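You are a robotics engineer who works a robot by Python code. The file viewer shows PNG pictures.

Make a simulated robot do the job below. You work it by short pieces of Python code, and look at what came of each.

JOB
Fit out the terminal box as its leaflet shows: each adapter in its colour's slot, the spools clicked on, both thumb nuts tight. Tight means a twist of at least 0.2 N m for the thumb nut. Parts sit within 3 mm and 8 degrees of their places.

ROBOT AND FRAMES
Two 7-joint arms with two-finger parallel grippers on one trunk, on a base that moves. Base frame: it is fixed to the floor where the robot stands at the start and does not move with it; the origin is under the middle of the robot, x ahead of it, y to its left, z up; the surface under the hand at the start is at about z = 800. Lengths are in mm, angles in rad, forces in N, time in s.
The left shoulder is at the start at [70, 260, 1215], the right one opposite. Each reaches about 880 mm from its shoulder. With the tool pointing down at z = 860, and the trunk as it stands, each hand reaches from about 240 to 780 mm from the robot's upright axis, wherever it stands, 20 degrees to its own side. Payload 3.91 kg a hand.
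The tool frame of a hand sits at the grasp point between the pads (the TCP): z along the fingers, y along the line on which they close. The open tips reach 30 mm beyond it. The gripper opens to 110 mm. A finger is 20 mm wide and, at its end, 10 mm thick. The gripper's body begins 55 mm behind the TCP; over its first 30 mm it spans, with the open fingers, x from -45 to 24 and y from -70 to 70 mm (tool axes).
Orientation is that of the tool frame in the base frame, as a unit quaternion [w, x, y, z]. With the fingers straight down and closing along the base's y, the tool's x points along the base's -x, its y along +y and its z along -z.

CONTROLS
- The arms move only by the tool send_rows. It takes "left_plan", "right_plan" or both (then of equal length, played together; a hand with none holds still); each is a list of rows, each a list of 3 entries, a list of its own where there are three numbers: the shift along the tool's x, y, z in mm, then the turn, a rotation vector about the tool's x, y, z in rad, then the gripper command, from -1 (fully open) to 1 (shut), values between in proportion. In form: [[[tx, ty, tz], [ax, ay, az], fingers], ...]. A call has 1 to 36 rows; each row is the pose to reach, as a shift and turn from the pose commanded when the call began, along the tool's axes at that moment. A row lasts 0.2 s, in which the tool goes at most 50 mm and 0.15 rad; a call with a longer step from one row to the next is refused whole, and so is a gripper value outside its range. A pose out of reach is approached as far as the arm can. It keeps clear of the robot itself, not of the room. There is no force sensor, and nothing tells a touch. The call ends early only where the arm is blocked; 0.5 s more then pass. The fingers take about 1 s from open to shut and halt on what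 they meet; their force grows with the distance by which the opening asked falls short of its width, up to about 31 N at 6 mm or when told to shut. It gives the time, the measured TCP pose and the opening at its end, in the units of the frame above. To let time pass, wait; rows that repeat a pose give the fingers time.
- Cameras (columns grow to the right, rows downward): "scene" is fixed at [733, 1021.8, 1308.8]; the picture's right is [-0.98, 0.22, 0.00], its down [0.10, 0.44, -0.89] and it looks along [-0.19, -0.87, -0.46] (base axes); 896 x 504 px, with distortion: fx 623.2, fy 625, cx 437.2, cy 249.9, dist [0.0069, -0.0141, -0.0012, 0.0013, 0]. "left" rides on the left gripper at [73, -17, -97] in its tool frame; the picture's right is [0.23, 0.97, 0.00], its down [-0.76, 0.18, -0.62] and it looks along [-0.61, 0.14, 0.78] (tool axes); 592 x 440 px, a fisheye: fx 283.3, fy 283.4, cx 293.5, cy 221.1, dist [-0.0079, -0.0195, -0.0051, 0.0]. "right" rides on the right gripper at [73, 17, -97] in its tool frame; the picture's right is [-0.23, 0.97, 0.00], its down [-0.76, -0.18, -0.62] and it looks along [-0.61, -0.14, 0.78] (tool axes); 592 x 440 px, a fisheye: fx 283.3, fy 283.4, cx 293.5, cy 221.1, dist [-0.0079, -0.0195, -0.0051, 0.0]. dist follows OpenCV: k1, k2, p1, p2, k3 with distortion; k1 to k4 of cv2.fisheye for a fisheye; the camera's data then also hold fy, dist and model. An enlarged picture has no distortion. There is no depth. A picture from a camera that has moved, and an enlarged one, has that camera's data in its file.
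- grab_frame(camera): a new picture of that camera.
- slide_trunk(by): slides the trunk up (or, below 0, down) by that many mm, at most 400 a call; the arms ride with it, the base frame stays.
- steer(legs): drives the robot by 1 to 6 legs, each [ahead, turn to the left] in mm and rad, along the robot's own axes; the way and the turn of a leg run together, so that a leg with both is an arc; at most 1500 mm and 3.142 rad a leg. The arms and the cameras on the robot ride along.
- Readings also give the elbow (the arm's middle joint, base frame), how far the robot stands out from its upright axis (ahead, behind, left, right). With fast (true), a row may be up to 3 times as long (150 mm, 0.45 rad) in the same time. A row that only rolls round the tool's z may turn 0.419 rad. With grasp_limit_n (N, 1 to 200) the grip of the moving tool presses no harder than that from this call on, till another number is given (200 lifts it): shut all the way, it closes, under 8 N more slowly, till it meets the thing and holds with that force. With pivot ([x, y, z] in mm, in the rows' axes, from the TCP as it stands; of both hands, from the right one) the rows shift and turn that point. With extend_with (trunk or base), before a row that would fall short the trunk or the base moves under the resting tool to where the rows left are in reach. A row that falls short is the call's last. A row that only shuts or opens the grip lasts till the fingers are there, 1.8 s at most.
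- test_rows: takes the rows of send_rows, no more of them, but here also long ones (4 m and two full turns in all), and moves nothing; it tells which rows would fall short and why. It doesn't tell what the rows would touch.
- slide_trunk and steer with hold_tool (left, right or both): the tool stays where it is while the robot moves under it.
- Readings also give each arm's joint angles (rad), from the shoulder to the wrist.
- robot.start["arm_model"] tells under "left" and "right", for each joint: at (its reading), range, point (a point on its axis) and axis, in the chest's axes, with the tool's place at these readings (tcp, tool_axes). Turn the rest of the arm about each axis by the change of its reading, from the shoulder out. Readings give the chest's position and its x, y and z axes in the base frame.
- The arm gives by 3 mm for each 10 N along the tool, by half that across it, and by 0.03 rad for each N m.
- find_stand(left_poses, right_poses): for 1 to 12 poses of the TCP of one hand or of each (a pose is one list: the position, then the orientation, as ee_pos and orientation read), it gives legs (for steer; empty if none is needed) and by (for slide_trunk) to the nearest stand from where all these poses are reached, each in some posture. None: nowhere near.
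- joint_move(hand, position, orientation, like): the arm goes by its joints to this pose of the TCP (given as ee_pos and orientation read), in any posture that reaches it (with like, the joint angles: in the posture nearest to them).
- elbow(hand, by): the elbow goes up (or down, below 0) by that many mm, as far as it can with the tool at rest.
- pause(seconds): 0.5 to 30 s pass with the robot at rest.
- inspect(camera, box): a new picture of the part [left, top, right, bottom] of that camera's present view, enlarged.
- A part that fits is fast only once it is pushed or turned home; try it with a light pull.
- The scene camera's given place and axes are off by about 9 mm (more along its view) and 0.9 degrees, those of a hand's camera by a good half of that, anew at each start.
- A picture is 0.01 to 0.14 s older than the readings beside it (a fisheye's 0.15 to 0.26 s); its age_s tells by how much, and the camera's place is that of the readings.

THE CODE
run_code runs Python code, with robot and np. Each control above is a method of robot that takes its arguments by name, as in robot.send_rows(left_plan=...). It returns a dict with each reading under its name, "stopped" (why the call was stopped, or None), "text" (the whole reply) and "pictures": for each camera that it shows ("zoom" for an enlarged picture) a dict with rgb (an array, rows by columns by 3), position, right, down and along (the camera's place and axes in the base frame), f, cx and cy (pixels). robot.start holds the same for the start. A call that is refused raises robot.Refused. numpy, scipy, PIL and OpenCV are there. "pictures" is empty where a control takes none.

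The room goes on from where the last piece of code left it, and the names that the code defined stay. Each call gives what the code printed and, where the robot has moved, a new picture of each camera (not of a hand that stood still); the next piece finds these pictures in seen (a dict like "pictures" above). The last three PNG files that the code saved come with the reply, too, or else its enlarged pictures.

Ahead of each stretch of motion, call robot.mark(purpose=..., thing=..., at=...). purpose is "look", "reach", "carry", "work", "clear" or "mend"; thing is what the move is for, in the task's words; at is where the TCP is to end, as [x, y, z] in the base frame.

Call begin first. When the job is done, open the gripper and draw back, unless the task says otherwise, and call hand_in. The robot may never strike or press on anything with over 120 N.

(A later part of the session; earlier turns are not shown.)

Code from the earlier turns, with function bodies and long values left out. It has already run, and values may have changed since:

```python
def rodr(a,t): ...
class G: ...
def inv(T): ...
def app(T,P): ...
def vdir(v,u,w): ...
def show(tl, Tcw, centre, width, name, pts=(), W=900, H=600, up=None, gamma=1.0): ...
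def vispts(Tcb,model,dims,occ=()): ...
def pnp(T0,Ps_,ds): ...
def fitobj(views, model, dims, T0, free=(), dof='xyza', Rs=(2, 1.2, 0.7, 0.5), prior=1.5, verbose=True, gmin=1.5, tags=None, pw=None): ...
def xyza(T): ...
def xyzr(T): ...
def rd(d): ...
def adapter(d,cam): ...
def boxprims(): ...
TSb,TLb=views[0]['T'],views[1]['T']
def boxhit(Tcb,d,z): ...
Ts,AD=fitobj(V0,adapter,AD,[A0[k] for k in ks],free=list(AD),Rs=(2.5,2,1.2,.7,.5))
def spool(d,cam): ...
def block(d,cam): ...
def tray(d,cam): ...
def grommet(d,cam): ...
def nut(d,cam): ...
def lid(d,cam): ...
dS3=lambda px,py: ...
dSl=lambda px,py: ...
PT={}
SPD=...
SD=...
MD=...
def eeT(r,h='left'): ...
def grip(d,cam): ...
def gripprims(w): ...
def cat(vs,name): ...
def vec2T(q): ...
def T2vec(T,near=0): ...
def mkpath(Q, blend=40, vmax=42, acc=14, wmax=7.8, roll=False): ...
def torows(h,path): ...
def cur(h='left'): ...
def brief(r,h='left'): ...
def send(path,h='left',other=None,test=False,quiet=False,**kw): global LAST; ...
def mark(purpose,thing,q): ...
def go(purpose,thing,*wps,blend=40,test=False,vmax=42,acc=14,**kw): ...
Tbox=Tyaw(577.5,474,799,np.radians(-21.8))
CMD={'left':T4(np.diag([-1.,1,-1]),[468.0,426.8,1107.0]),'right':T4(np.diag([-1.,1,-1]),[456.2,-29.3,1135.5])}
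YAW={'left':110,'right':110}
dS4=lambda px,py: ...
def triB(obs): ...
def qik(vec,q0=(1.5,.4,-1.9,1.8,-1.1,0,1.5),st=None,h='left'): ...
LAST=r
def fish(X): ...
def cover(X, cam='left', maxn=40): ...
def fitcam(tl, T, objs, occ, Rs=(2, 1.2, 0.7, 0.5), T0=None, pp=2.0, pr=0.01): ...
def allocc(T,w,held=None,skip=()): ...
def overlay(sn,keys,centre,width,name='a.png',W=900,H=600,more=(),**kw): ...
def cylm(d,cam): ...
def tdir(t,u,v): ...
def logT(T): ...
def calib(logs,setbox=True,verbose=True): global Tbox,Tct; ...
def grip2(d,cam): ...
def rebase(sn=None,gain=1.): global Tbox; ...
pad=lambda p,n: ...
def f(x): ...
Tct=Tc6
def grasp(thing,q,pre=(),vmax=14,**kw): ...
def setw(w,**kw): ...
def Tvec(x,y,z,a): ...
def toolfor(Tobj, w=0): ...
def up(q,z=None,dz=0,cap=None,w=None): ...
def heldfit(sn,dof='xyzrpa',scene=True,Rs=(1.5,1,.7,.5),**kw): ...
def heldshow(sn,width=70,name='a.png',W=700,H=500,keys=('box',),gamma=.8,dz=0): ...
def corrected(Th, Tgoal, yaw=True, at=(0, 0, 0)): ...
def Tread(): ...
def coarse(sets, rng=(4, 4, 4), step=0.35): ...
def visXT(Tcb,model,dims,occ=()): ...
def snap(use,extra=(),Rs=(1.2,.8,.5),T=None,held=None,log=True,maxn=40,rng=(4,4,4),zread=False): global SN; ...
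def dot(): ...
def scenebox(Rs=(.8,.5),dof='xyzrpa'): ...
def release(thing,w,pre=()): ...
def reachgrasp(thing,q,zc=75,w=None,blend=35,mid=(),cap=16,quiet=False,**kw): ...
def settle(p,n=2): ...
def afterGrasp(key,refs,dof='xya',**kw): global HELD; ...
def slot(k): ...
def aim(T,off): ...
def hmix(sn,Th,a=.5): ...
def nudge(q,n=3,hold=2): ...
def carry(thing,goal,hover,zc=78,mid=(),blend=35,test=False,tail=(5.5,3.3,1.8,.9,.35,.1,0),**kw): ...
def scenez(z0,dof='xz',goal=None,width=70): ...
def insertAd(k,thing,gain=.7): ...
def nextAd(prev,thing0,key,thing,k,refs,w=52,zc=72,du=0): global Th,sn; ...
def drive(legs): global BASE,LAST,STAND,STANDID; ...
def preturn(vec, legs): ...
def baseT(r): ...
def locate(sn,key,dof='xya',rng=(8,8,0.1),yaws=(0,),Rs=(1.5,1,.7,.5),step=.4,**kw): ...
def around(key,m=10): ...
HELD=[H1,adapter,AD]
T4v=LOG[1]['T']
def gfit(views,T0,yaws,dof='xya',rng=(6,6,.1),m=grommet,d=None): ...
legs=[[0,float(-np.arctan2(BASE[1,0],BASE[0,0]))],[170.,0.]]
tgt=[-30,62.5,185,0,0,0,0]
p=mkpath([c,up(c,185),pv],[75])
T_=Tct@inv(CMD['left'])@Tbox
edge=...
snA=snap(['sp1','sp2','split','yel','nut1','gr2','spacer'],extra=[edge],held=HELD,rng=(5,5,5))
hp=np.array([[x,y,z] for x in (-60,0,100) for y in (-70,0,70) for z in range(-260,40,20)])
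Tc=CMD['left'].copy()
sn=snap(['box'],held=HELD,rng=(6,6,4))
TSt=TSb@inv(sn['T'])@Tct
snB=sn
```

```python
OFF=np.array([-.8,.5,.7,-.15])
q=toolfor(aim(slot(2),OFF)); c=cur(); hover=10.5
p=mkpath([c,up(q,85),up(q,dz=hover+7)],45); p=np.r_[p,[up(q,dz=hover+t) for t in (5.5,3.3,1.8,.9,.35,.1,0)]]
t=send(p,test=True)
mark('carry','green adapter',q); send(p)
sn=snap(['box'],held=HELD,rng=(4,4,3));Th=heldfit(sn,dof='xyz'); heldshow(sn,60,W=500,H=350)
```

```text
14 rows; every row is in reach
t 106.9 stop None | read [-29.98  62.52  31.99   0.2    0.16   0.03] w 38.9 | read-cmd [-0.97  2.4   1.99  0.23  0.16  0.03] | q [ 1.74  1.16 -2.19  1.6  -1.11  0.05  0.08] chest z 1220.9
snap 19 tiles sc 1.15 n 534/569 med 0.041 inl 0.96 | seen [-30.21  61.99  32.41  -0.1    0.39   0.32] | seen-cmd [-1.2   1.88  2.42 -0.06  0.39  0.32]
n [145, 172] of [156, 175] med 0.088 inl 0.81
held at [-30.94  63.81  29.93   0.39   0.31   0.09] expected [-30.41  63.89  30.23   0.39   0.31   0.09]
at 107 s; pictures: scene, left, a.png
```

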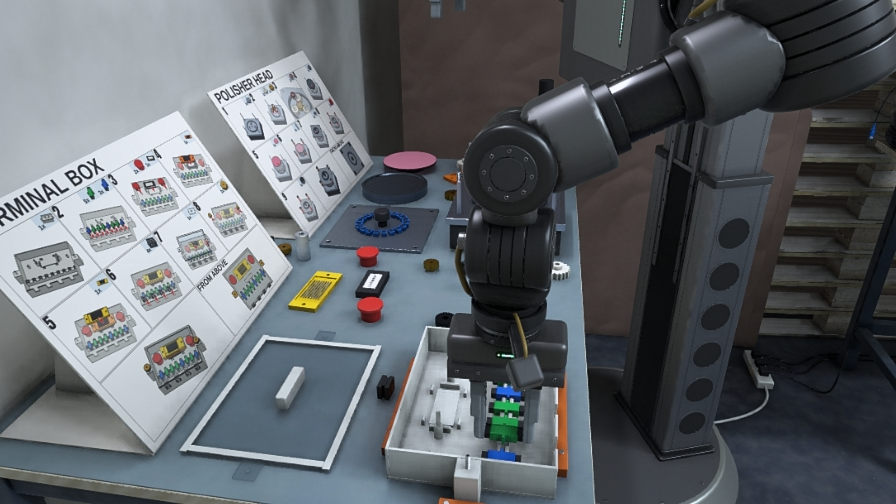

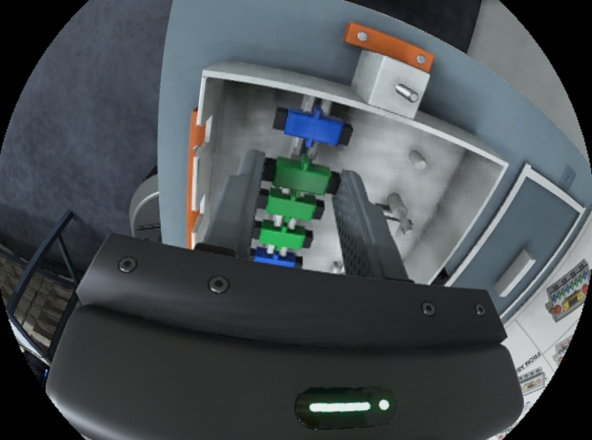

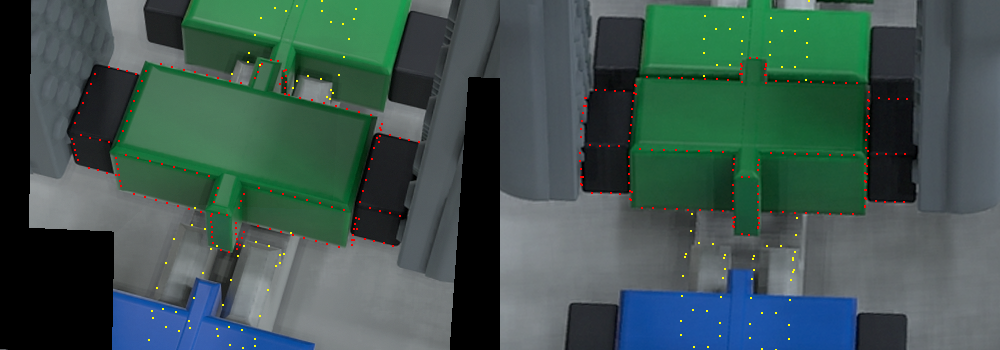

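```python
Tm,_=scenebox(Rs=(1.2,.8,.5),dof='xya'); dot()
```

```text
n [814] of [854] med 0.043 inl 0.97
box moved by [-0.5   0.18  0.    0.    0.    0.12]
at 107 s; pictures: z.png
```

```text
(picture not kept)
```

```python
lib18=r'''
INBOX=lambda k: k[0]=='S' or k.startswith('in_')
def boxmoved(Tm):
    global TSb,Tbox
    TSb=TSb@Tm;Tbox=Tbox@Tm
    for k in PT:
        if not INBOX(k): PT[k]=inv(Tm)@PT[k]
'''
open('lib.py','a').write(lib18); exec(lib18)
boxmoved(Tm); snA['T']=snA['T']@Tm; T4v=T4v@Tm
Te=inv(sn['T'])@Tct@HELD[0]; q=corrected(Te,slot(2),yaw=False); print(q-cur())
r=nudge(up(q,dz=8.3),3,3)
sn=snap(['box'],held=HELD,rng=(3,3,3));Th=heldfit(sn,dof='xyz'); dot()
```

```text
[  0.41  -1.39 -12.23   0.     0.     0.     0.  ]
t 108.2 stop None | read [-28.61  60.22  27.49   0.07   0.16   0.03] w 38.9 | read-cmd [-0.64  1.62  1.42  0.23  0.16  0.03] | q [ 1.72  1.15 -2.19  1.6  -1.1   0.04  0.08] chest z 1220.9
snap 17 tiles sc 1.04 n 534/565 med 0.044 inl 0.96 | seen [-30.14  60.83  27.96  -0.1    0.41   0.35] | seen-cmd [-2.16  2.23  1.9   0.06  0.41  0.35]
n [145, 160] of [145, 160] med 0.062 inl 0.93
held at [-30.24  62.51  25.28   0.41   0.35   0.09] expected [-30.34  62.73  25.78   0.41   0.35   0.09]
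at 108 s; pictures: scene, left, z.png
```

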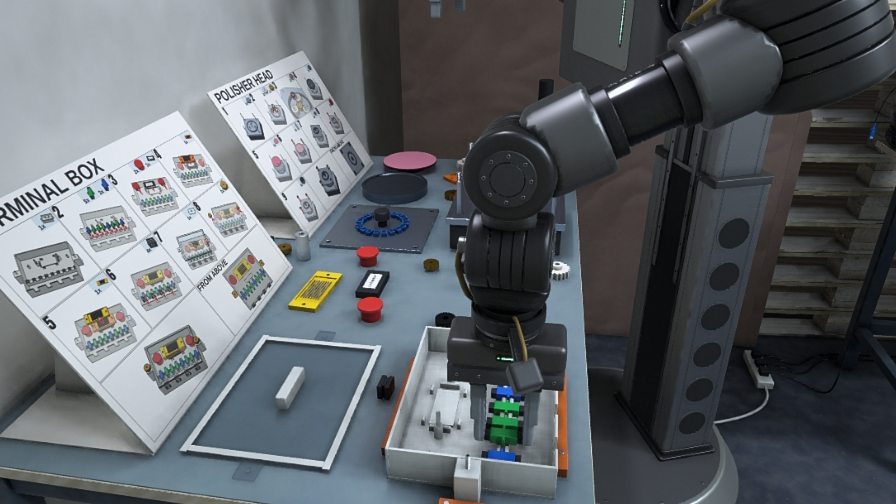

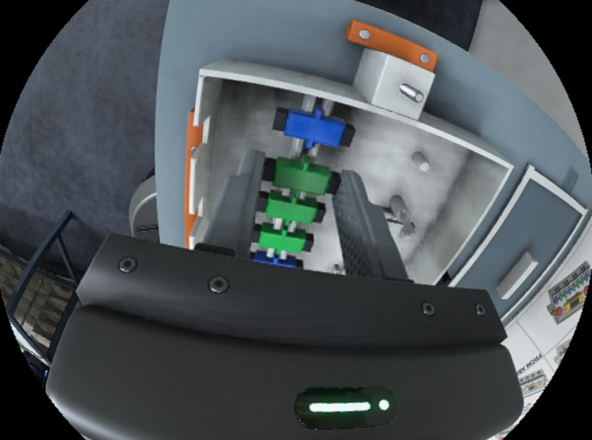

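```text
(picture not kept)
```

```python
q=corrected(hmix(SN,SN['Th']),slot(2),yaw=False);c=cur();h=c[2]-q[2];print(q-c)
mark('carry','green adapter',q)
send([up(q,dz=z) for z in (h-.4,6,5,3.5,1.8,0,-1,-1.3)]);T=scenez(2,goal=slot(2))
```

```text
[ 0.29 -0.12 -7.53  0.    0.    0.    0.  ]
t 109.9 stop None | read [-28.15  60.31  25.39   0.07   0.41  -0.01] w 38.9 | read-cmd [-0.47  1.83  8.15  0.23  0.41 -0.01] | q [ 1.71  1.15 -2.18  1.59 -1.09  0.04  0.08] chest z 1221.5
n [162] of [162] med 0.069 inl 0.90
scene: part at [-29.52  62.5   23.95   0.  ] goal [-30.   62.5  18.    0. ]
at 110 s; pictures: scene, a.png
```

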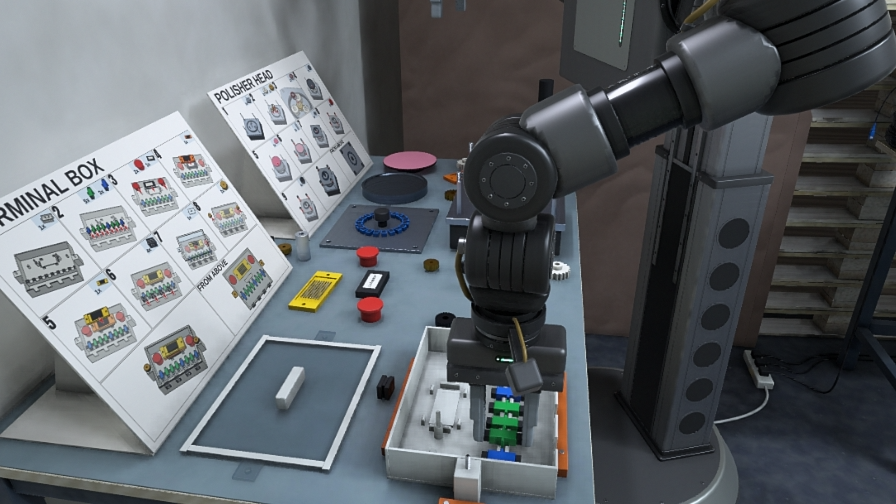

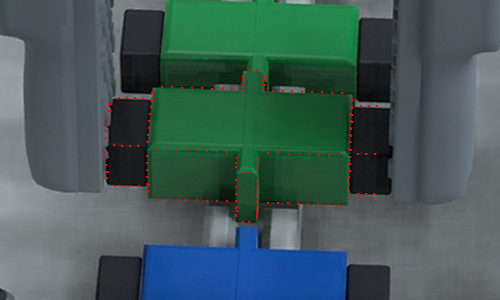

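```python
sn=snap(['box'],held=HELD,rng=(4,4,4),zread=True,log=False);Th=heldfit(sn,dof='xyz'); heldshow(sn,45,W=500,H=350)
Tm,_=scenebox(Rs=(1.2,.8,.5),dof='xya')
```

```text
snap 17 tiles sc 0.99 n 532/563 med 0.049 inl 0.97 | seen [-29.36  60.21  26.    -0.08   0.58   0.2 ] | seen-cmd [-1.67  1.73  8.76  0.09  0.58  0.2 ]
n [145, 150] of [145, 150] med 0.056 inl 0.95
held at [-29.47  61.96  23.41   0.58   0.2    0.11] expected [-29.55  62.12  23.82   0.58   0.2    0.11]
n [782] of [822] med 0.041 inl 0.97
box moved by [ 0.    0.01  0.    0.    0.   -0.  ]
at 110 s; pictures: a.png
```

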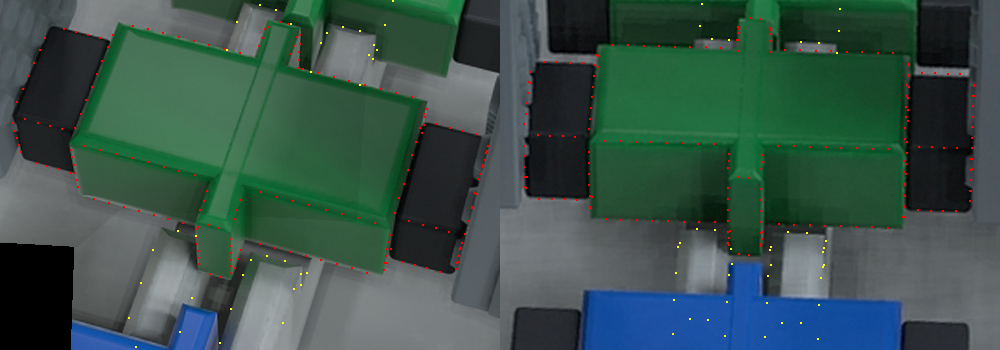

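```python
c=cur(); q=c.copy(); q[0]-=.5; q[1]+=.45
mark('mend','green adapter',up(q,18.5))
send([up(c,22),up(c,24.5),up(q,24.8),up(q,24.8),up(q,24.5),up(q,23.5),up(q,22),up(q,20),up(q,18.3),up(q,17.3),up(q,17.1)]);T=scenez(2,goal=slot(2))
```

```text
t 112.3 stop None | read [-28.55  59.63  19.89   0.07   0.25  -0.04] w 38.9 | read-cmd [-0.37  0.7   2.79  0.23  0.25 -0.04] | q [ 1.7   1.15 -2.18  1.59 -1.08  0.04  0.07] chest z 1220.1
n [145] of [146] med 0.072 inl 0.86
scene: part at [-30.22  62.5   18.     0.  ] goal [-30.   62.5  18.    0. ]
at 112 s; pictures: scene, left, a.png
```

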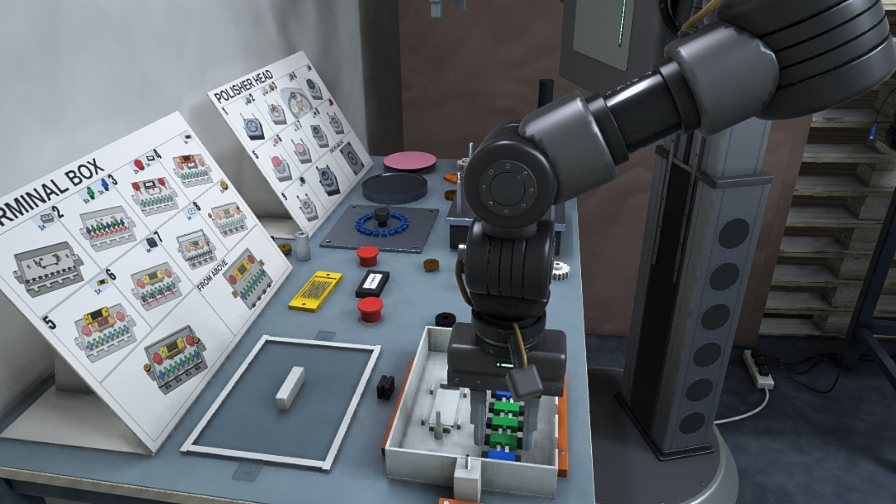

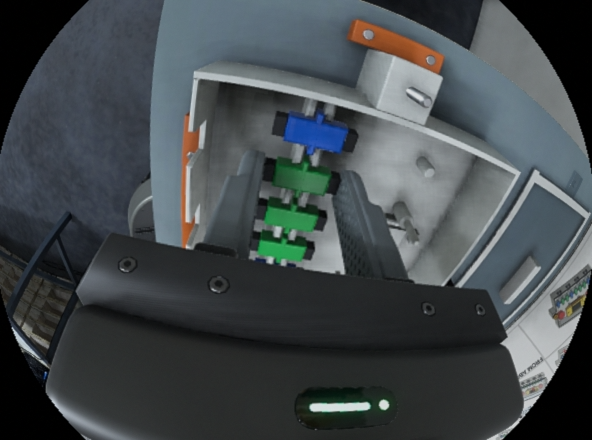

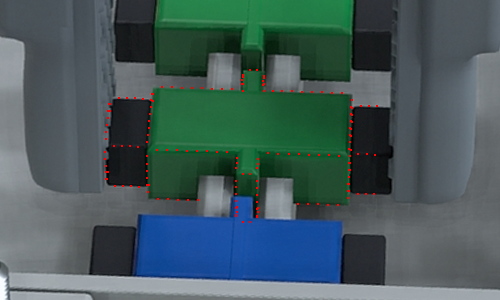

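```python
c=cur(); c[:6]+=[-1.5,1.7,1.3,0,.2,.15]; CMD['left']=Tbox@vec2T(c)
release('green adapter',52);PT['S2']=slot(2);MD['S2']=(adapter,AD)
b=xyza(PT['sp1'])
r=reachgrasp('red spool',[b[0],b[1],10,0,0,0,54],zc=62)
sn=afterGrasp('sp1',['box','split','yel','nut1','sp2','spacer','gr2'],dof='xy')
heldshow(sn,80,keys=(),W=500,H=400,dz=12)
```

```text
t 116.7 stop None | read [ 181.43 -180.6     9.69    0.14    0.32    0.06] w 36.2 | read-cmd [ 0.37  0.79 -0.31  0.14  0.32  0.06] | q [ 1.54  0.46 -1.98  1.47 -1.15  0.02  0.65] chest z 1224.6
snap 10 tiles sc 1.40 n 358/1372 med 0.105 inl 0.85 | seen [ 181.96 -180.75    9.77    0.06   -0.15    0.35] | seen-cmd [ 0.9   0.64 -0.23  0.06 -0.15  0.35]
n [106] of [106] med 0.073 inl 0.89
part [ 181.85 -181.8     0.     -0.12] was [ 181.06 -181.39    0.     -0.12] in tool [-1.03 -0.06 39.78] width 36.2
at 117 s; pictures: scene, left, a.png
```

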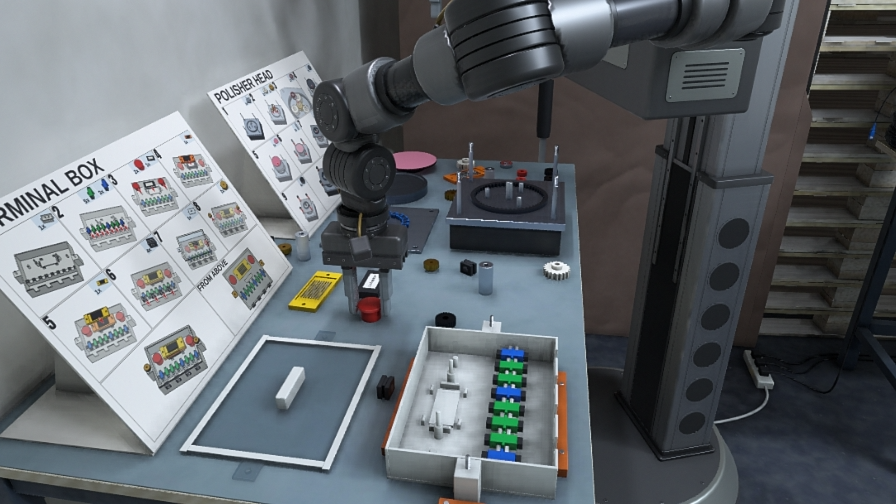

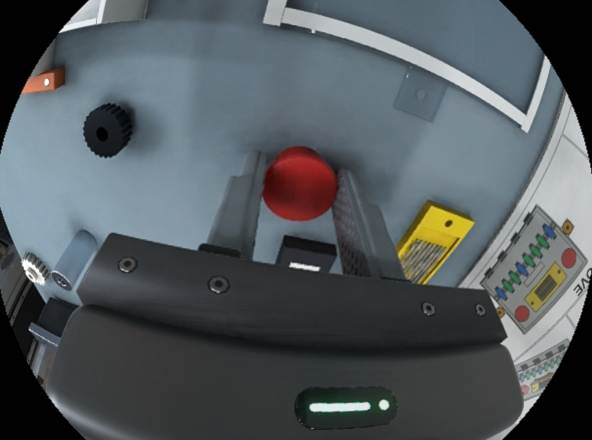

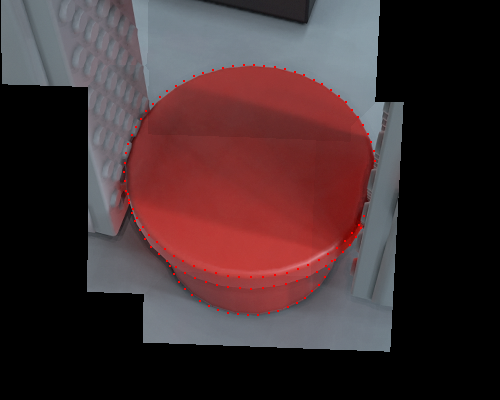

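```python
OFF=np.array([-.3,.2,.4,0])
gs=Tvec(42,81,4,0); HELD[0][:3,:3]=HELD[0][:3,:3]
r=carry('red spool',aim(gs,OFF),17.5,zc=72)
sn=snap(['box'],held=HELD,rng=(4,4,3));Th=heldfit(sn,dof='xyz'); heldshow(sn,70,W=500,H=450,dz=8)
```

```text
t 120.6 stop None | read [42.19 82.75 30.59  0.23  0.22  0.12] w 36.2 | read-cmd [-0.16  0.92 -0.29  0.05  0.22  0.12] | q [ 1.66  0.95 -2.15  1.3  -1.1   0.18  0.01] chest z 1220.8
snap 18 tiles sc 1.22 n 418/447 med 0.045 inl 0.93 | seen [42.08 82.34 32.3   0.05  0.42  0.33] | seen-cmd [-0.27  0.51  1.42 -0.13  0.42  0.33]
n [102, 100] of [108, 101] med 0.087 inl 0.81
held at [42.25 79.63 19.07  0.57 -0.02 -0.13] expected [41.97 81.38 22.51  0.57 -0.02 -0.13]
at 121 s; pictures: scene, left, a.png
```

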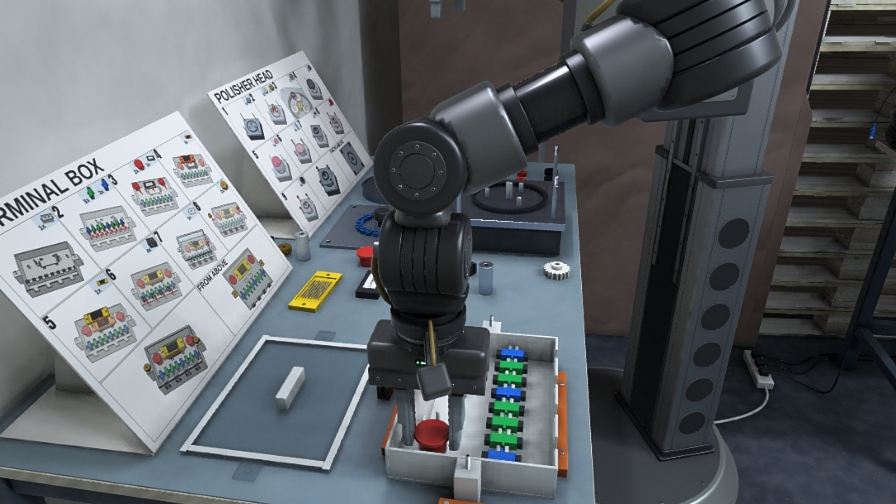

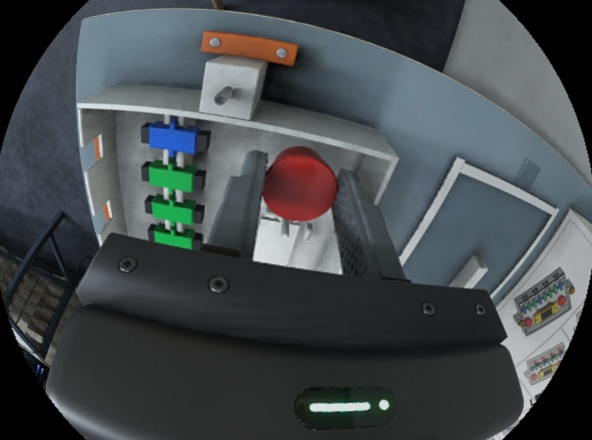

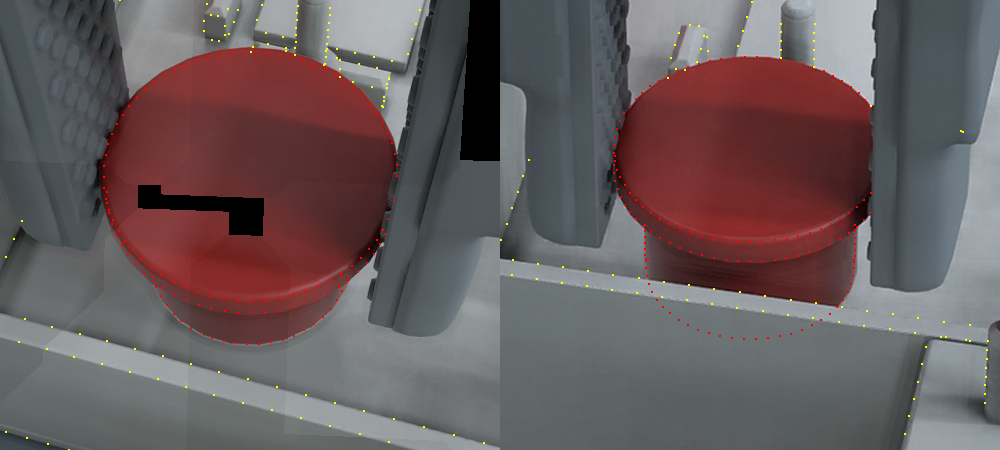

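```python
Te=inv(sn['T'])@Tct@HELD[0]; Te[:3,3]+=[0,-.2,-.4]
q=corrected(Te,gs,yaw=False); c=cur(); h=c[2]-q[2]; print(q-c)
mark('carry','red spool',q)
send(settle(np.array([up(q,dz=z) for z in (h-1,h-2.5,h-4.3,h-6.3,9,6,3.5,1.5,.5)]),1))
sn=snap(['box'],held=HELD,rng=(3,3,4),zread=True,log=False);Th=heldfit(sn,dof='xy'); heldshow(sn,70,W=500,H=450,dz=8)
```

```text
[  0.03  -0.18 -18.11   0.     0.     0.     0.  ]
t 122.7 stop None | read [42.73 82.32 15.39  0.23  0.51 -0.07] w 36.3 | read-cmd [ 0.35  0.67  2.12  0.05  0.51 -0.07] | q [ 1.62  0.95 -2.15  1.28 -1.06  0.17  0.01] chest z 1220.9
snap 17 tiles sc 1.16 n 412/440 med 0.036 inl 0.95 | seen [41.8  82.39 15.34  0.08  0.52  0.3 ] | seen-cmd [-0.59  0.74  2.07 -0.1   0.52  0.3 ]
n [80, 38] of [83, 38] med 0.078 inl 0.85
held at [41.49 81.64  5.55  0.67 -0.05 -0.1 ] expected [41.69 81.45  5.55  0.67 -0.05 -0.1 ]
at 123 s; pictures: scene, left, a.png
```

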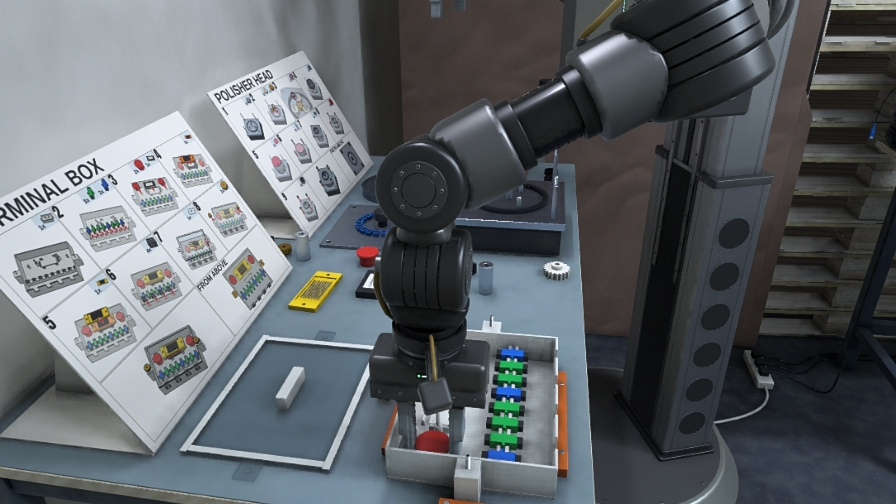

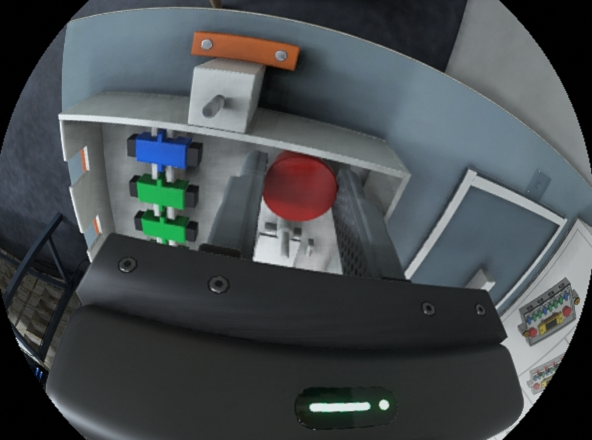

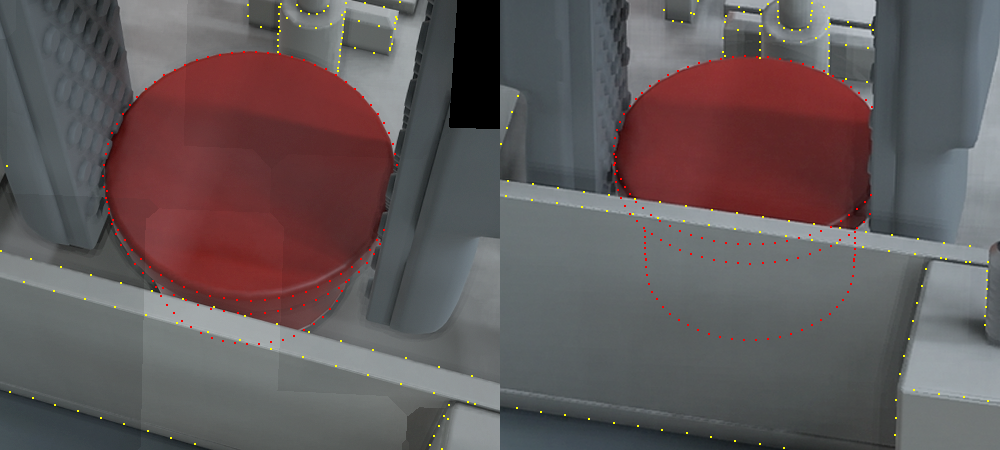

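```python
c=cur(); mark('work','red spool',up(c,13.5))
send(settle(np.array([up(c,dz=-z) for z in (1.5,3,4.5,6,6.5)]),1))
sn=snap(['box'],held=HELD,rng=(3,3,4),zread=True,log=False)
Te=inv(sn['T'])@Tct@HELD[0]; print(xyza(Te)); Th=heldfit(sn,dof='xz'); heldshow(sn,70,W=500,H=450,dz=8)
```

```text
t 124.0 stop None | read [43.46 83.   13.99  0.3   0.28 -0.2 ] w 36.3 | read-cmd [ 1.07  1.35  7.22  0.12  0.28 -0.2 ] | q [ 1.62  0.94 -2.14  1.27 -1.06  0.17  0.01] chest z 1220.8
snap 17 tiles sc 1.26 n 410/439 med 0.038 inl 0.95 | seen [42.09 82.8  14.45  0.07  0.46  0.13] | seen-cmd [-0.29  1.15  7.68 -0.11  0.46  0.13]
[42.01 81.85  4.67 -0.11]
n [72, 36] of [76, 36] med 0.076 inl 0.89
held at [41.9  81.85  4.59  0.61 -0.22 -0.11] expected [42.01 81.85  4.67  0.61 -0.22 -0.11]
at 124 s; pictures: scene, a.png
```

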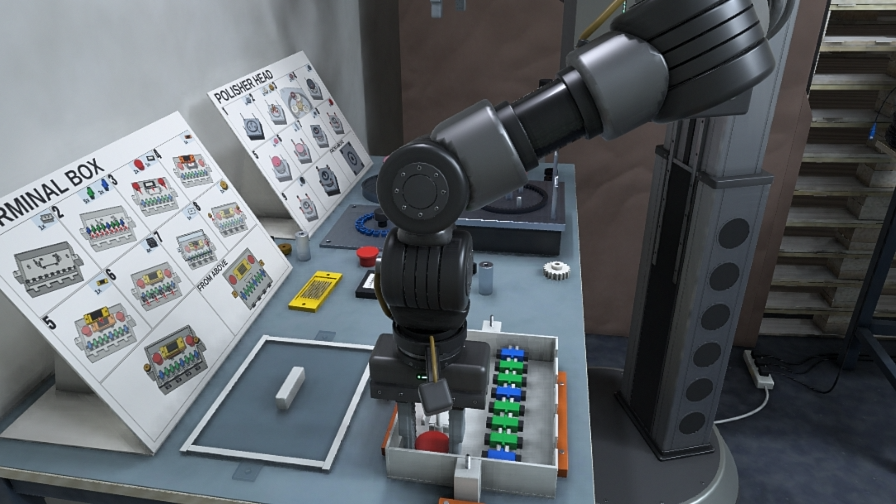

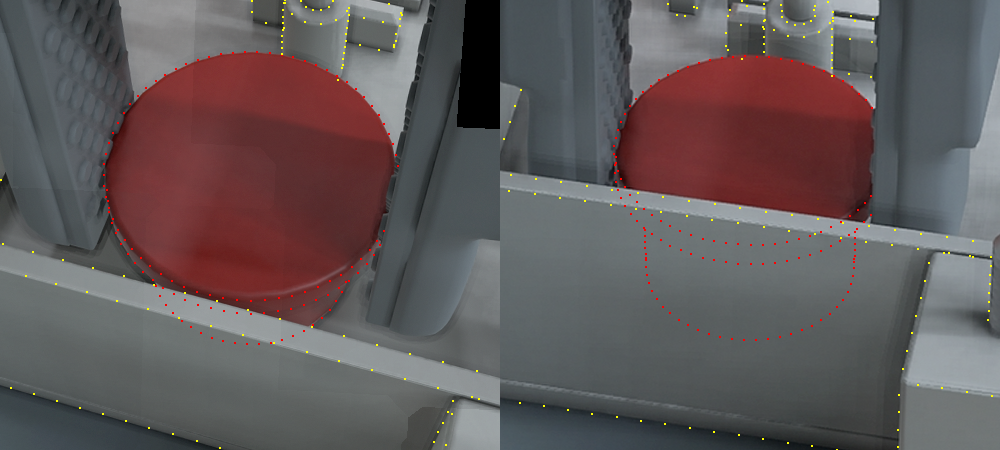

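```python
c=cur(); mark('work','red spool',up(c,14.7))
send(settle(np.array([up(c,z) for z in (10,12.8,14.2,14.8)]),3))
sn=snap(['box'],held=HELD,rng=(3,3,3),zread=True,log=False)
Te=inv(sn['T'])@Tct@HELD[0]; print(xyza(Te)); Th=heldfit(sn,dof='xz'); dot()
```

```text
t 125.5 stop None | read [43.58 83.27 14.09  0.23  0.25 -0.04] w 36.1 | read-cmd [ 1.19  1.62 -0.71  0.05  0.25 -0.04] | q [ 1.62  0.95 -2.14  1.28 -1.06  0.17  0.01] chest z 1220.4
snap 17 tiles sc 1.26 n 409/439 med 0.037 inl 0.95 | seen [42.09 82.81 14.43  0.06  0.37  0.17] | seen-cmd [-0.3   1.16 -0.37 -0.13  0.37  0.17]
[42.   81.85  4.64 -0.13]
n [70, 33] of [73, 33] med 0.067 inl 0.92
held at [41.99 81.85  4.54  0.52 -0.18 -0.13] expected [42.   81.85  4.64  0.52 -0.18 -0.13]
at 126 s; pictures: scene, z.png
```

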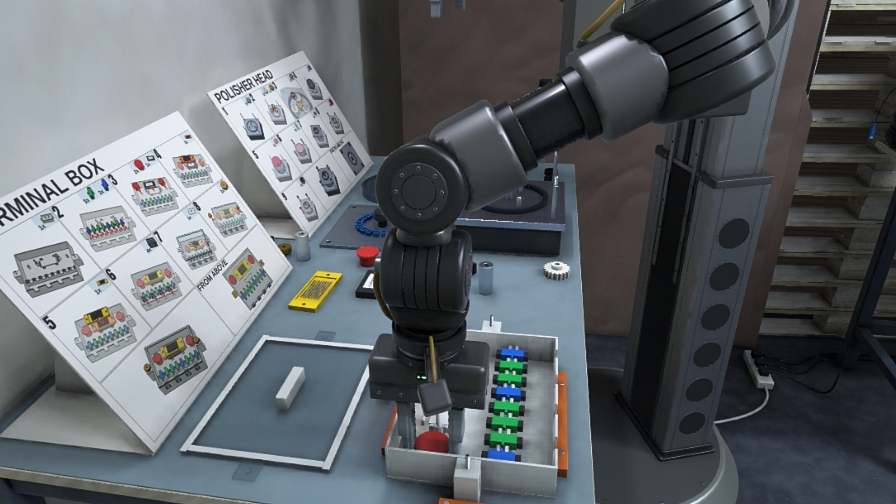

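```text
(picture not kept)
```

```python
release('red spool',46,pre=[up(cur(),13.3)]); PT['in_sp1']=gs;MD['in_sp1']=(spool,SPD)
b=xyza(PT['sp2'])
r=reachgrasp('red spool',[b[0],b[1],10,0,0,0,54],zc=62)
sn=afterGrasp('sp2',['split','yel','nut1','spacer','gr2'],dof='xy')
heldshow(sn,80,'b.png',keys=(),W=400,H=330,dz=12)
snC=dict(sn); 
edge2=np.array([[351+t*.5,-301,t*.866] for t in np.arange(0,300,8)])
snC['tl']=sn['tl']+cover(app(sn['T'],np.r_[edge,edge2]))
if abs(sn['w']-36.2)<1:
    OFF=np.array([-.3,.4,1.0,-.1]); gs=Tvec(42,-81,4,0)
    r=carry('red spool',aim(gs,OFF),17.5,zc=72)
    sn=snap(['box'],held=HELD,rng=(4,4,3));Th=heldfit(sn,dof='xy'); heldshow(sn,70,W=450,H=400,dz=8)
```

```text
t 130.8 stop None | read [ 229.45 -341.9    10.09    0.39    0.25   -0.04] w 36.4 | read-cmd [-0.1   0.85  0.09  0.39  0.25 -0.04] | q [ 1.54  0.09 -2.    1.35 -1.15  0.06  0.92] chest z 1224.3
snap 14 tiles sc 1.26 n 767/1004 med 0.093 inl 0.86 | seen [ 229.61 -341.86    9.22    0.16    0.66    0.21] | seen-cmd [ 0.06  0.89 -0.78  0.16  0.66  0.21]
n [106] of [108] med 0.090 inl 0.89
part [ 229.55 -342.8     0.     -0.12] was [ 229.55 -342.75    0.     -0.12] in tool [-1.04 -0.03 39.21] width 36.4
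t 135.0 stop None | read [ 44.98 -80.68  28.39   0.39   0.25  -0.04] w 36.4 | read-cmd [ 2.66 -0.33 -1.32  0.01  0.25 -0.04] | q [ 1.64  0.9  -2.09  1.84 -1.12 -0.08  0.55] chest z 1227.5
snap 22 tiles sc 1.06 n 590/1081 med 0.042 inl 0.94 | seen [ 42.34 -79.56  30.55   0.07   0.37   0.29] | seen-cmd [ 0.02  0.79  0.85 -0.31  0.37  0.29]
n [108, 75] of [108, 129] med 0.108 inl 0.82
held at [ 42.24 -80.49  21.34  -0.29   0.07  -0.21] expected [ 42.26 -80.55  21.34  -0.29   0.07  -0.21]
at 135 s; pictures: scene, left, b.png, a.png
```

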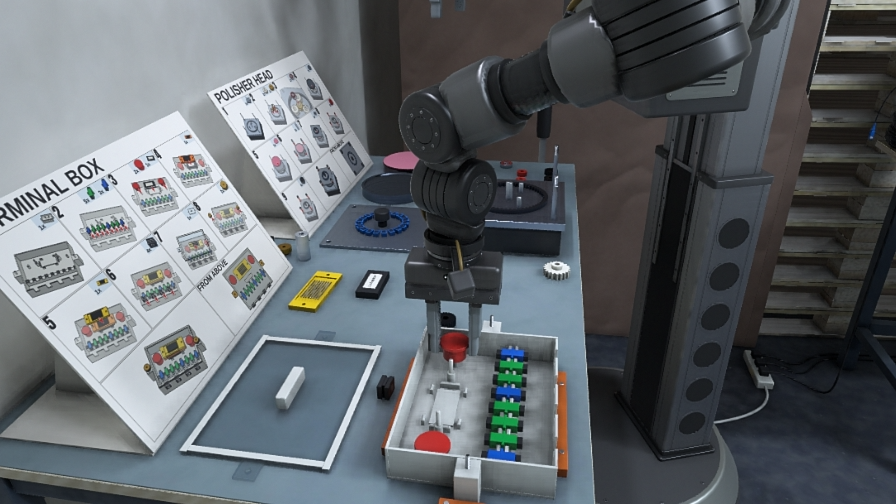

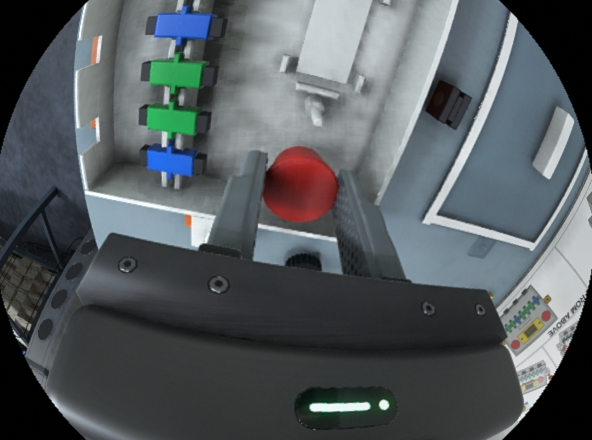

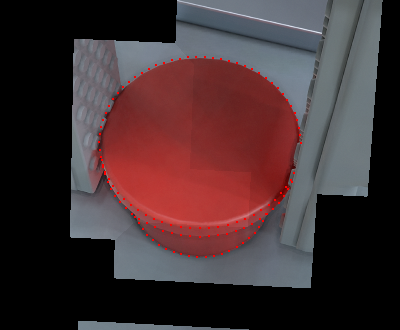

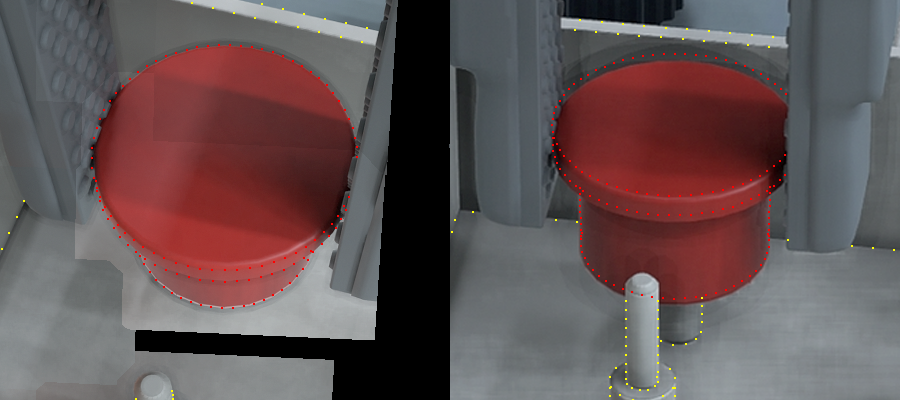

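```python
c=cur(); q=c.copy(); q[0]-=.2; q[1]+=.1; q[2]=13.3; h=c[2]-q[2]
mark('carry','red spool',q)
r=send(np.array([up(q,dz=z) for z in (h-1,h-2.5,h-4.3,h-6.3,8,6)]))
print(T2vec(inv(Tbox)@eeT(r))[2])
T=scenez(6,goal=gs,width=80)
```

```text
t 136.5 stop None | read [ 41.72 -79.48  19.29   0.39   0.25  -0.04] w 36.4 | read-cmd [-0.4   0.78 -0.01  0.01  0.25 -0.04] | q [ 1.62  0.9  -2.09  1.83 -1.1  -0.09  0.54] chest z 1227.5
19.28892470924417
n [132] of [132] med 0.083 inl 0.82
scene: part at [ 41.86 -81.     9.67   0.  ] goal [ 42. -81.   4.   0.]
at 137 s; pictures: scene, left, a.png
```

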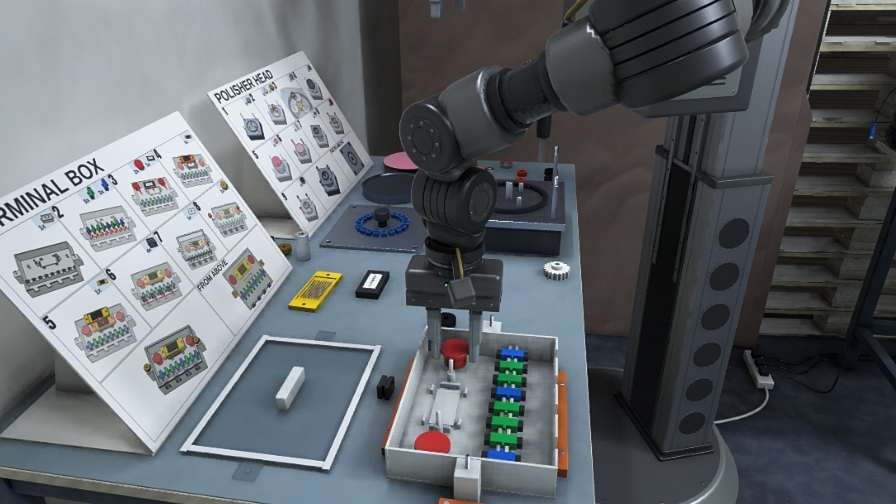

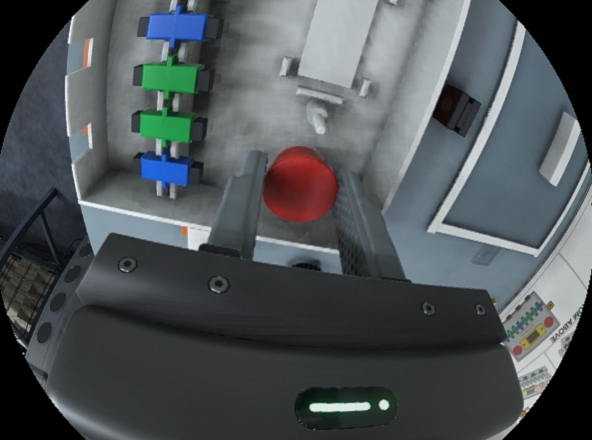

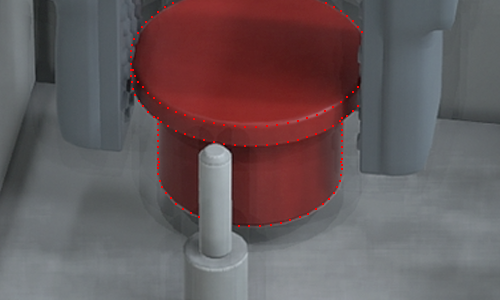

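```python
c=cur(); mark('work','red spool',up(c,13.6))
send(settle(np.array([up(c,z) for z in (17,14.5,12.5,10.5,8.5,7.2,7)]),1))
T=scenez(1,goal=gs,width=80)
send(settle(np.array([up(c,z) for z in (10,13,14.8,15.5)]),3))
T=scenez(1,goal=gs,width=80)
```

```text
t 138.2 stop None | read [ 43.06 -80.85  14.19   0.23   0.35  -0.1 ] w 36.4 | read-cmd [ 0.94 -0.6   7.19 -0.15  0.35 -0.1 ] | q [ 1.6   0.89 -2.09  1.81 -1.09 -0.1   0.53] chest z 1227.8
n [92] of [96] med 0.053 inl 0.82
scene: part at [ 42.12 -81.     3.81   0.  ] goal [ 42. -81.   4.   0.]
t 139.7 stop None | read [ 43.16 -79.67  14.39   0.3    0.12  -0.22] w 36.4 | read-cmd [ 1.04  0.59 -1.11 -0.08  0.12 -0.22] | q [ 1.61  0.9  -2.09  1.82 -1.09 -0.1   0.53] chest z 1227.5
n [118] of [121] med 0.090 inl 0.83
scene: part at [ 42.6  -81.     4.75   0.  ] goal [ 42. -81.   4.   0.]
at 140 s; pictures: scene, left, a.png
```

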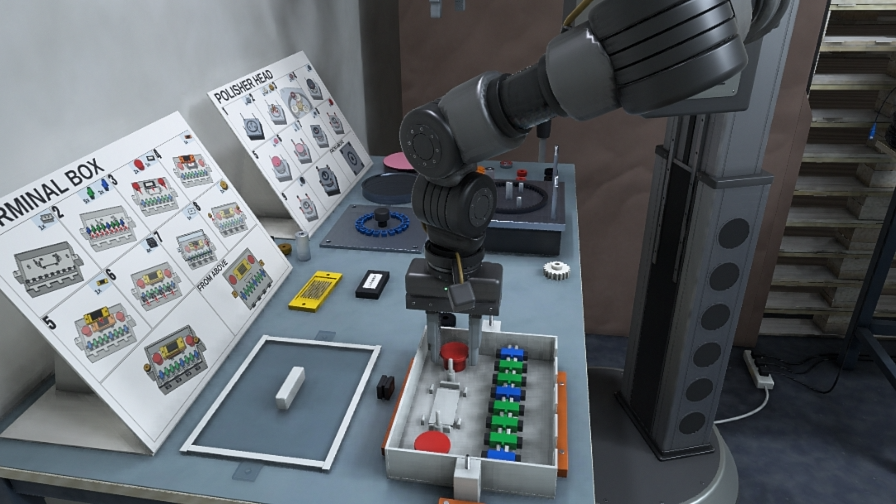

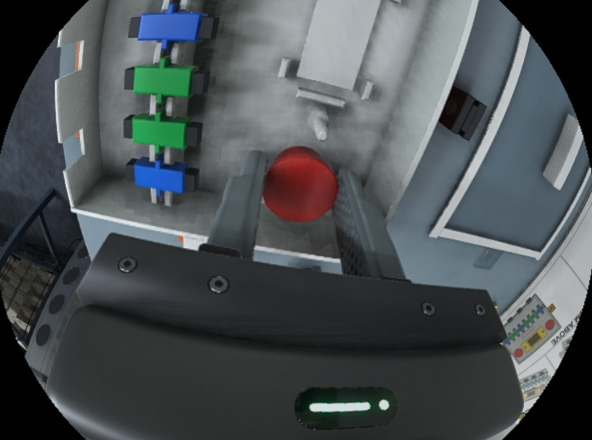

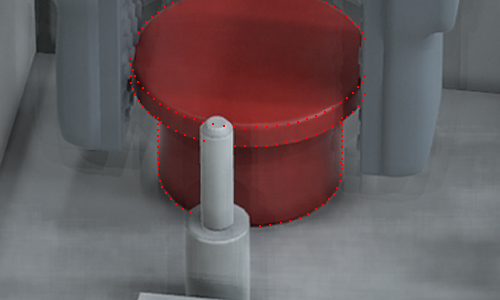

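```python
sn=snap(['box'],held=HELD,rng=(3,3,3),zread=True,log=False); print('spool vs box (hand cam)',xyza(inv(sn['T'])@Tct@HELD[0]))
Tm,_=scenebox(Rs=(1.2,.8,.5)); print('peg place moved by',app(Tm,[42,-81,4])-[42,-81,4]); dot()
```

```text
snap 26 tiles sc 0.90 n 521/995 med 0.055 inl 0.94 | seen [ 42.08 -79.54  13.65  -0.02   0.46   0.06] | seen-cmd [-0.04  0.71 -1.85 -0.4   0.46  0.06]
spool vs box (hand cam) [ 42.04 -80.51   4.44  -0.31]
n [1047] of [1117] med 0.047 inl 0.95
box moved by [ 0.32 -0.24  0.69 -0.3   0.06  0.07]
peg place moved by [ 0.43 -0.16  1.06]
at 140 s; pictures: z.png
```

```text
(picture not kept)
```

```python
release('red spool',46,pre=[up(cur(),14),up(cur(),13.4),up(cur(),13.4)]); PT['in_sp2']=gs;MD['in_sp2']=(spool,SPD)
b=xyza(PT['split'])
r=reachgrasp('splitter',[b[0],b[1],2.5,b[3],0,0,52],zc=62)
SN['T']=Tct@inv(CMD['left'])@Tbox;SN['w']=36
Tm,_=scenebox(Rs=(1.2,.8,.5),dof='xyza'); Tm[2,3]=0; boxmoved(Tm); snA['T']=snA['T']@Tm; snC['T']=snC['T']@Tm; T4v=T4v@Tm
sn=afterGrasp('split',['yel','nut1','spacer','gr2'])
heldshow(sn,100,'b.png',keys=(),W=500,H=450,dz=5)
```

```text
t 144.4 stop None | read [ 201.38 -265.3     2.19   -1.17    0.29    0.22] w 35.0 | read-cmd [ 0.81  0.34 -0.31  0.08  0.29  0.22] | q [ 1.54  0.28 -2.01  1.46 -1.13  0.02  0.81] chest z 1222.2
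n [1082] of [1109] med 0.046 inl 0.96
box moved by [ 0.04 -0.04 -0.    0.    0.    0.02]
snap 14 tiles sc 1.31 n 470/476 med 0.052 inl 0.87 | seen [ 201.56 -265.08    2.08   -1.3     0.52    0.28] | seen-cmd [ 1.11  0.58 -0.42 -0.03  0.52  0.28]
n [165] of [175] med 0.082 inl 0.80
part [ 201.54 -265.85    0.     -0.73] was [ 200.45 -265.66    0.     -1.27] in tool [-0.79  0.01 32.07] width 35.0
at 144 s; pictures: scene, left, b.png
```

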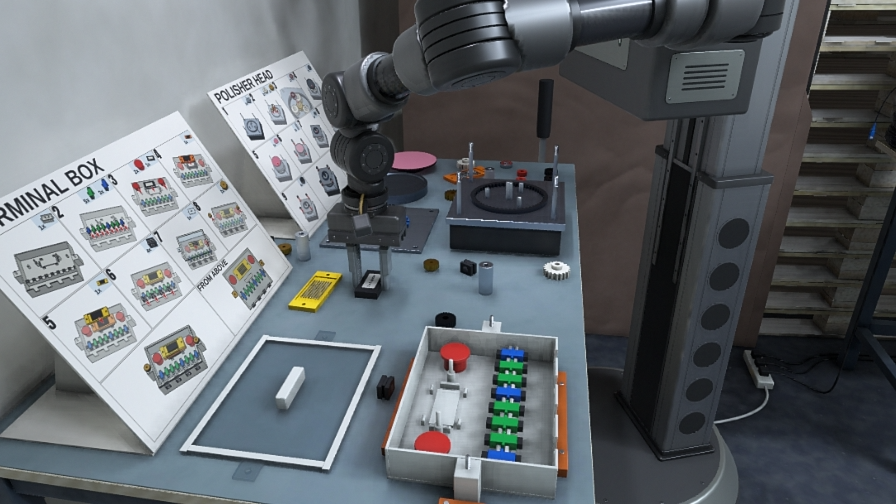

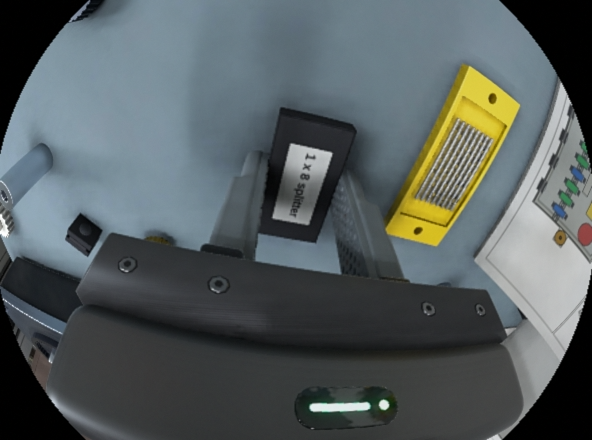

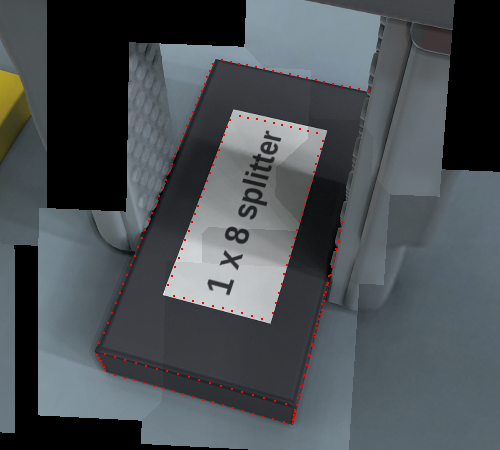

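```python
def block(d,cam):
    g=G('block',cam,2.);g.box(-d['a'],d['a'],-d['b'],d['b'],0,d['h']);g.rect(-d['la'],d['la'],-d['lb'],d['lb'],d['lz']);return g
SD=dict(SD,lz=12.,lb=22.,la=10.)
T0=sn['Th']; stl=cover(vispts(TSb@T0,block,SD),'scene')
vs=[sn['vs'][0],dict(tl=stl,T=TSb,occ=[(TSb@inv(sn['T'])@Tct,gripprims(37))])]
T1,SD1=fitobj(vs[:1],block,SD,T0,free=['a','b','h','la','lb','lz'],dof='xyra',Rs=(1.2,.8,.5),prior=1); print(xyzr(T1),rd(SD1))
T2,SD2=fitobj(vs[1:],block,SD,T0,free=['a','b','h','la','lb','lz'],dof='xya',Rs=(1.2,.8,.5),prior=1); print(xyzr(T2),rd(SD2))
sn['Th']=T1; HELD=[inv(inv(sn['T'])@Tct)@T1,block,SD1]; print(HELD[0][:3,3]); heldshow(sn,90,'b.png',keys=(),W=600,H=600,dz=5)
```

```text
n [175] of [175] med 0.010 inl 0.99
[ 201.63 -266.09   -0.      0.33   -0.     -0.92] {'a': 18.04, 'b': 35.21, 'h': 10.69, 'la': 10.07, 'lb': 22.19, 'lz': 11.46}
n [163] of [166] med 0.019 inl 0.96
[ 201.99 -265.76    0.      0.      0.     -0.99] {'a': 17.9, 'b': 35.04, 'h': 11.12, 'la': 10.07, 'lb': 22.18, 'lz': 11.7}
[-1.03  0.1  32.07]
at 144 s; pictures: b.png
```

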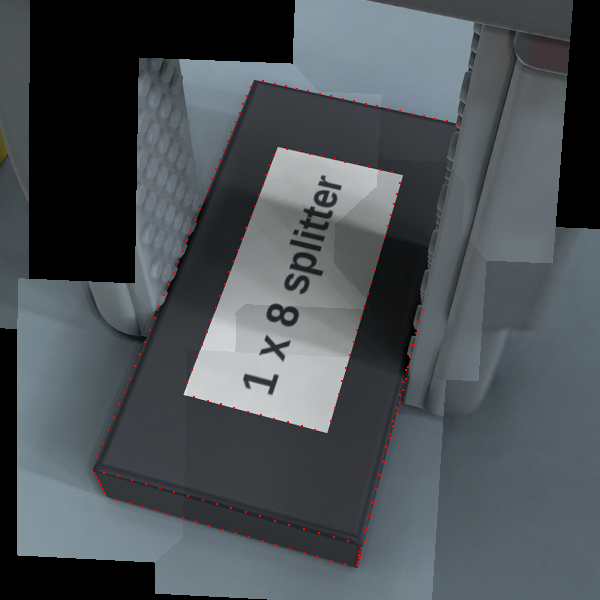

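```python
SD=dict(a=17.92,b=35.05,h=10.95,la=10.05,lb=22.1,lz=11.6)
T1,_=fitobj(vs[:1],block,SD,T1,dof='xyzra',Rs=(.8,.5)); print(xyzr(T1))
HELD=[inv(inv(sn['T'])@Tct)@T1,block,SD]; print(HELD[0][:3,3])
OFF=np.array([-.1,.7,.5,-.2]); gs=Tvec(42,0,6.5,0)
r=carry('splitter',aim(gs,OFF),8.5,zc=76,tail=(5.5,3.3,1.8,.9,.35,.1,0,0))
sn=snap(['box'],held=HELD,rng=(4,4,3));Th=heldfit(sn,dof='xyza'); heldshow(sn,100,W=550,H=550,dz=4)
```

```text
n [175] of [175] med 0.025 inl 1.00
[ 201.56 -265.81    0.32    0.48   -0.     -0.85]
[-0.75  0.02 31.75]
t 148.7 stop None | read [41.45 -0.09 15.99 -0.04  0.    0.  ] w 35.0 | read-cmd [-0.63 -0.14 -0.26  0.21  0.    0.  ] | q [ 1.63  0.95 -2.13  1.59 -1.06  0.02  0.27] chest z 1227.6
snap 21 tiles sc 1.07 n 457/649 med 0.061 inl 0.92 | seen [40.99  0.51 16.45 -0.32  0.27  0.3 ] | seen-cmd [-1.09  0.46  0.2  -0.07  0.27  0.3 ]
n [175, 167] of [175, 167] med 0.030 inl 0.96
held at [40.98 -0.19 14.76  0.24  0.02  0.12] expected [41.   -0.23 14.7   0.24  0.02  0.13]
at 149 s; pictures: scene, left, a.png
```

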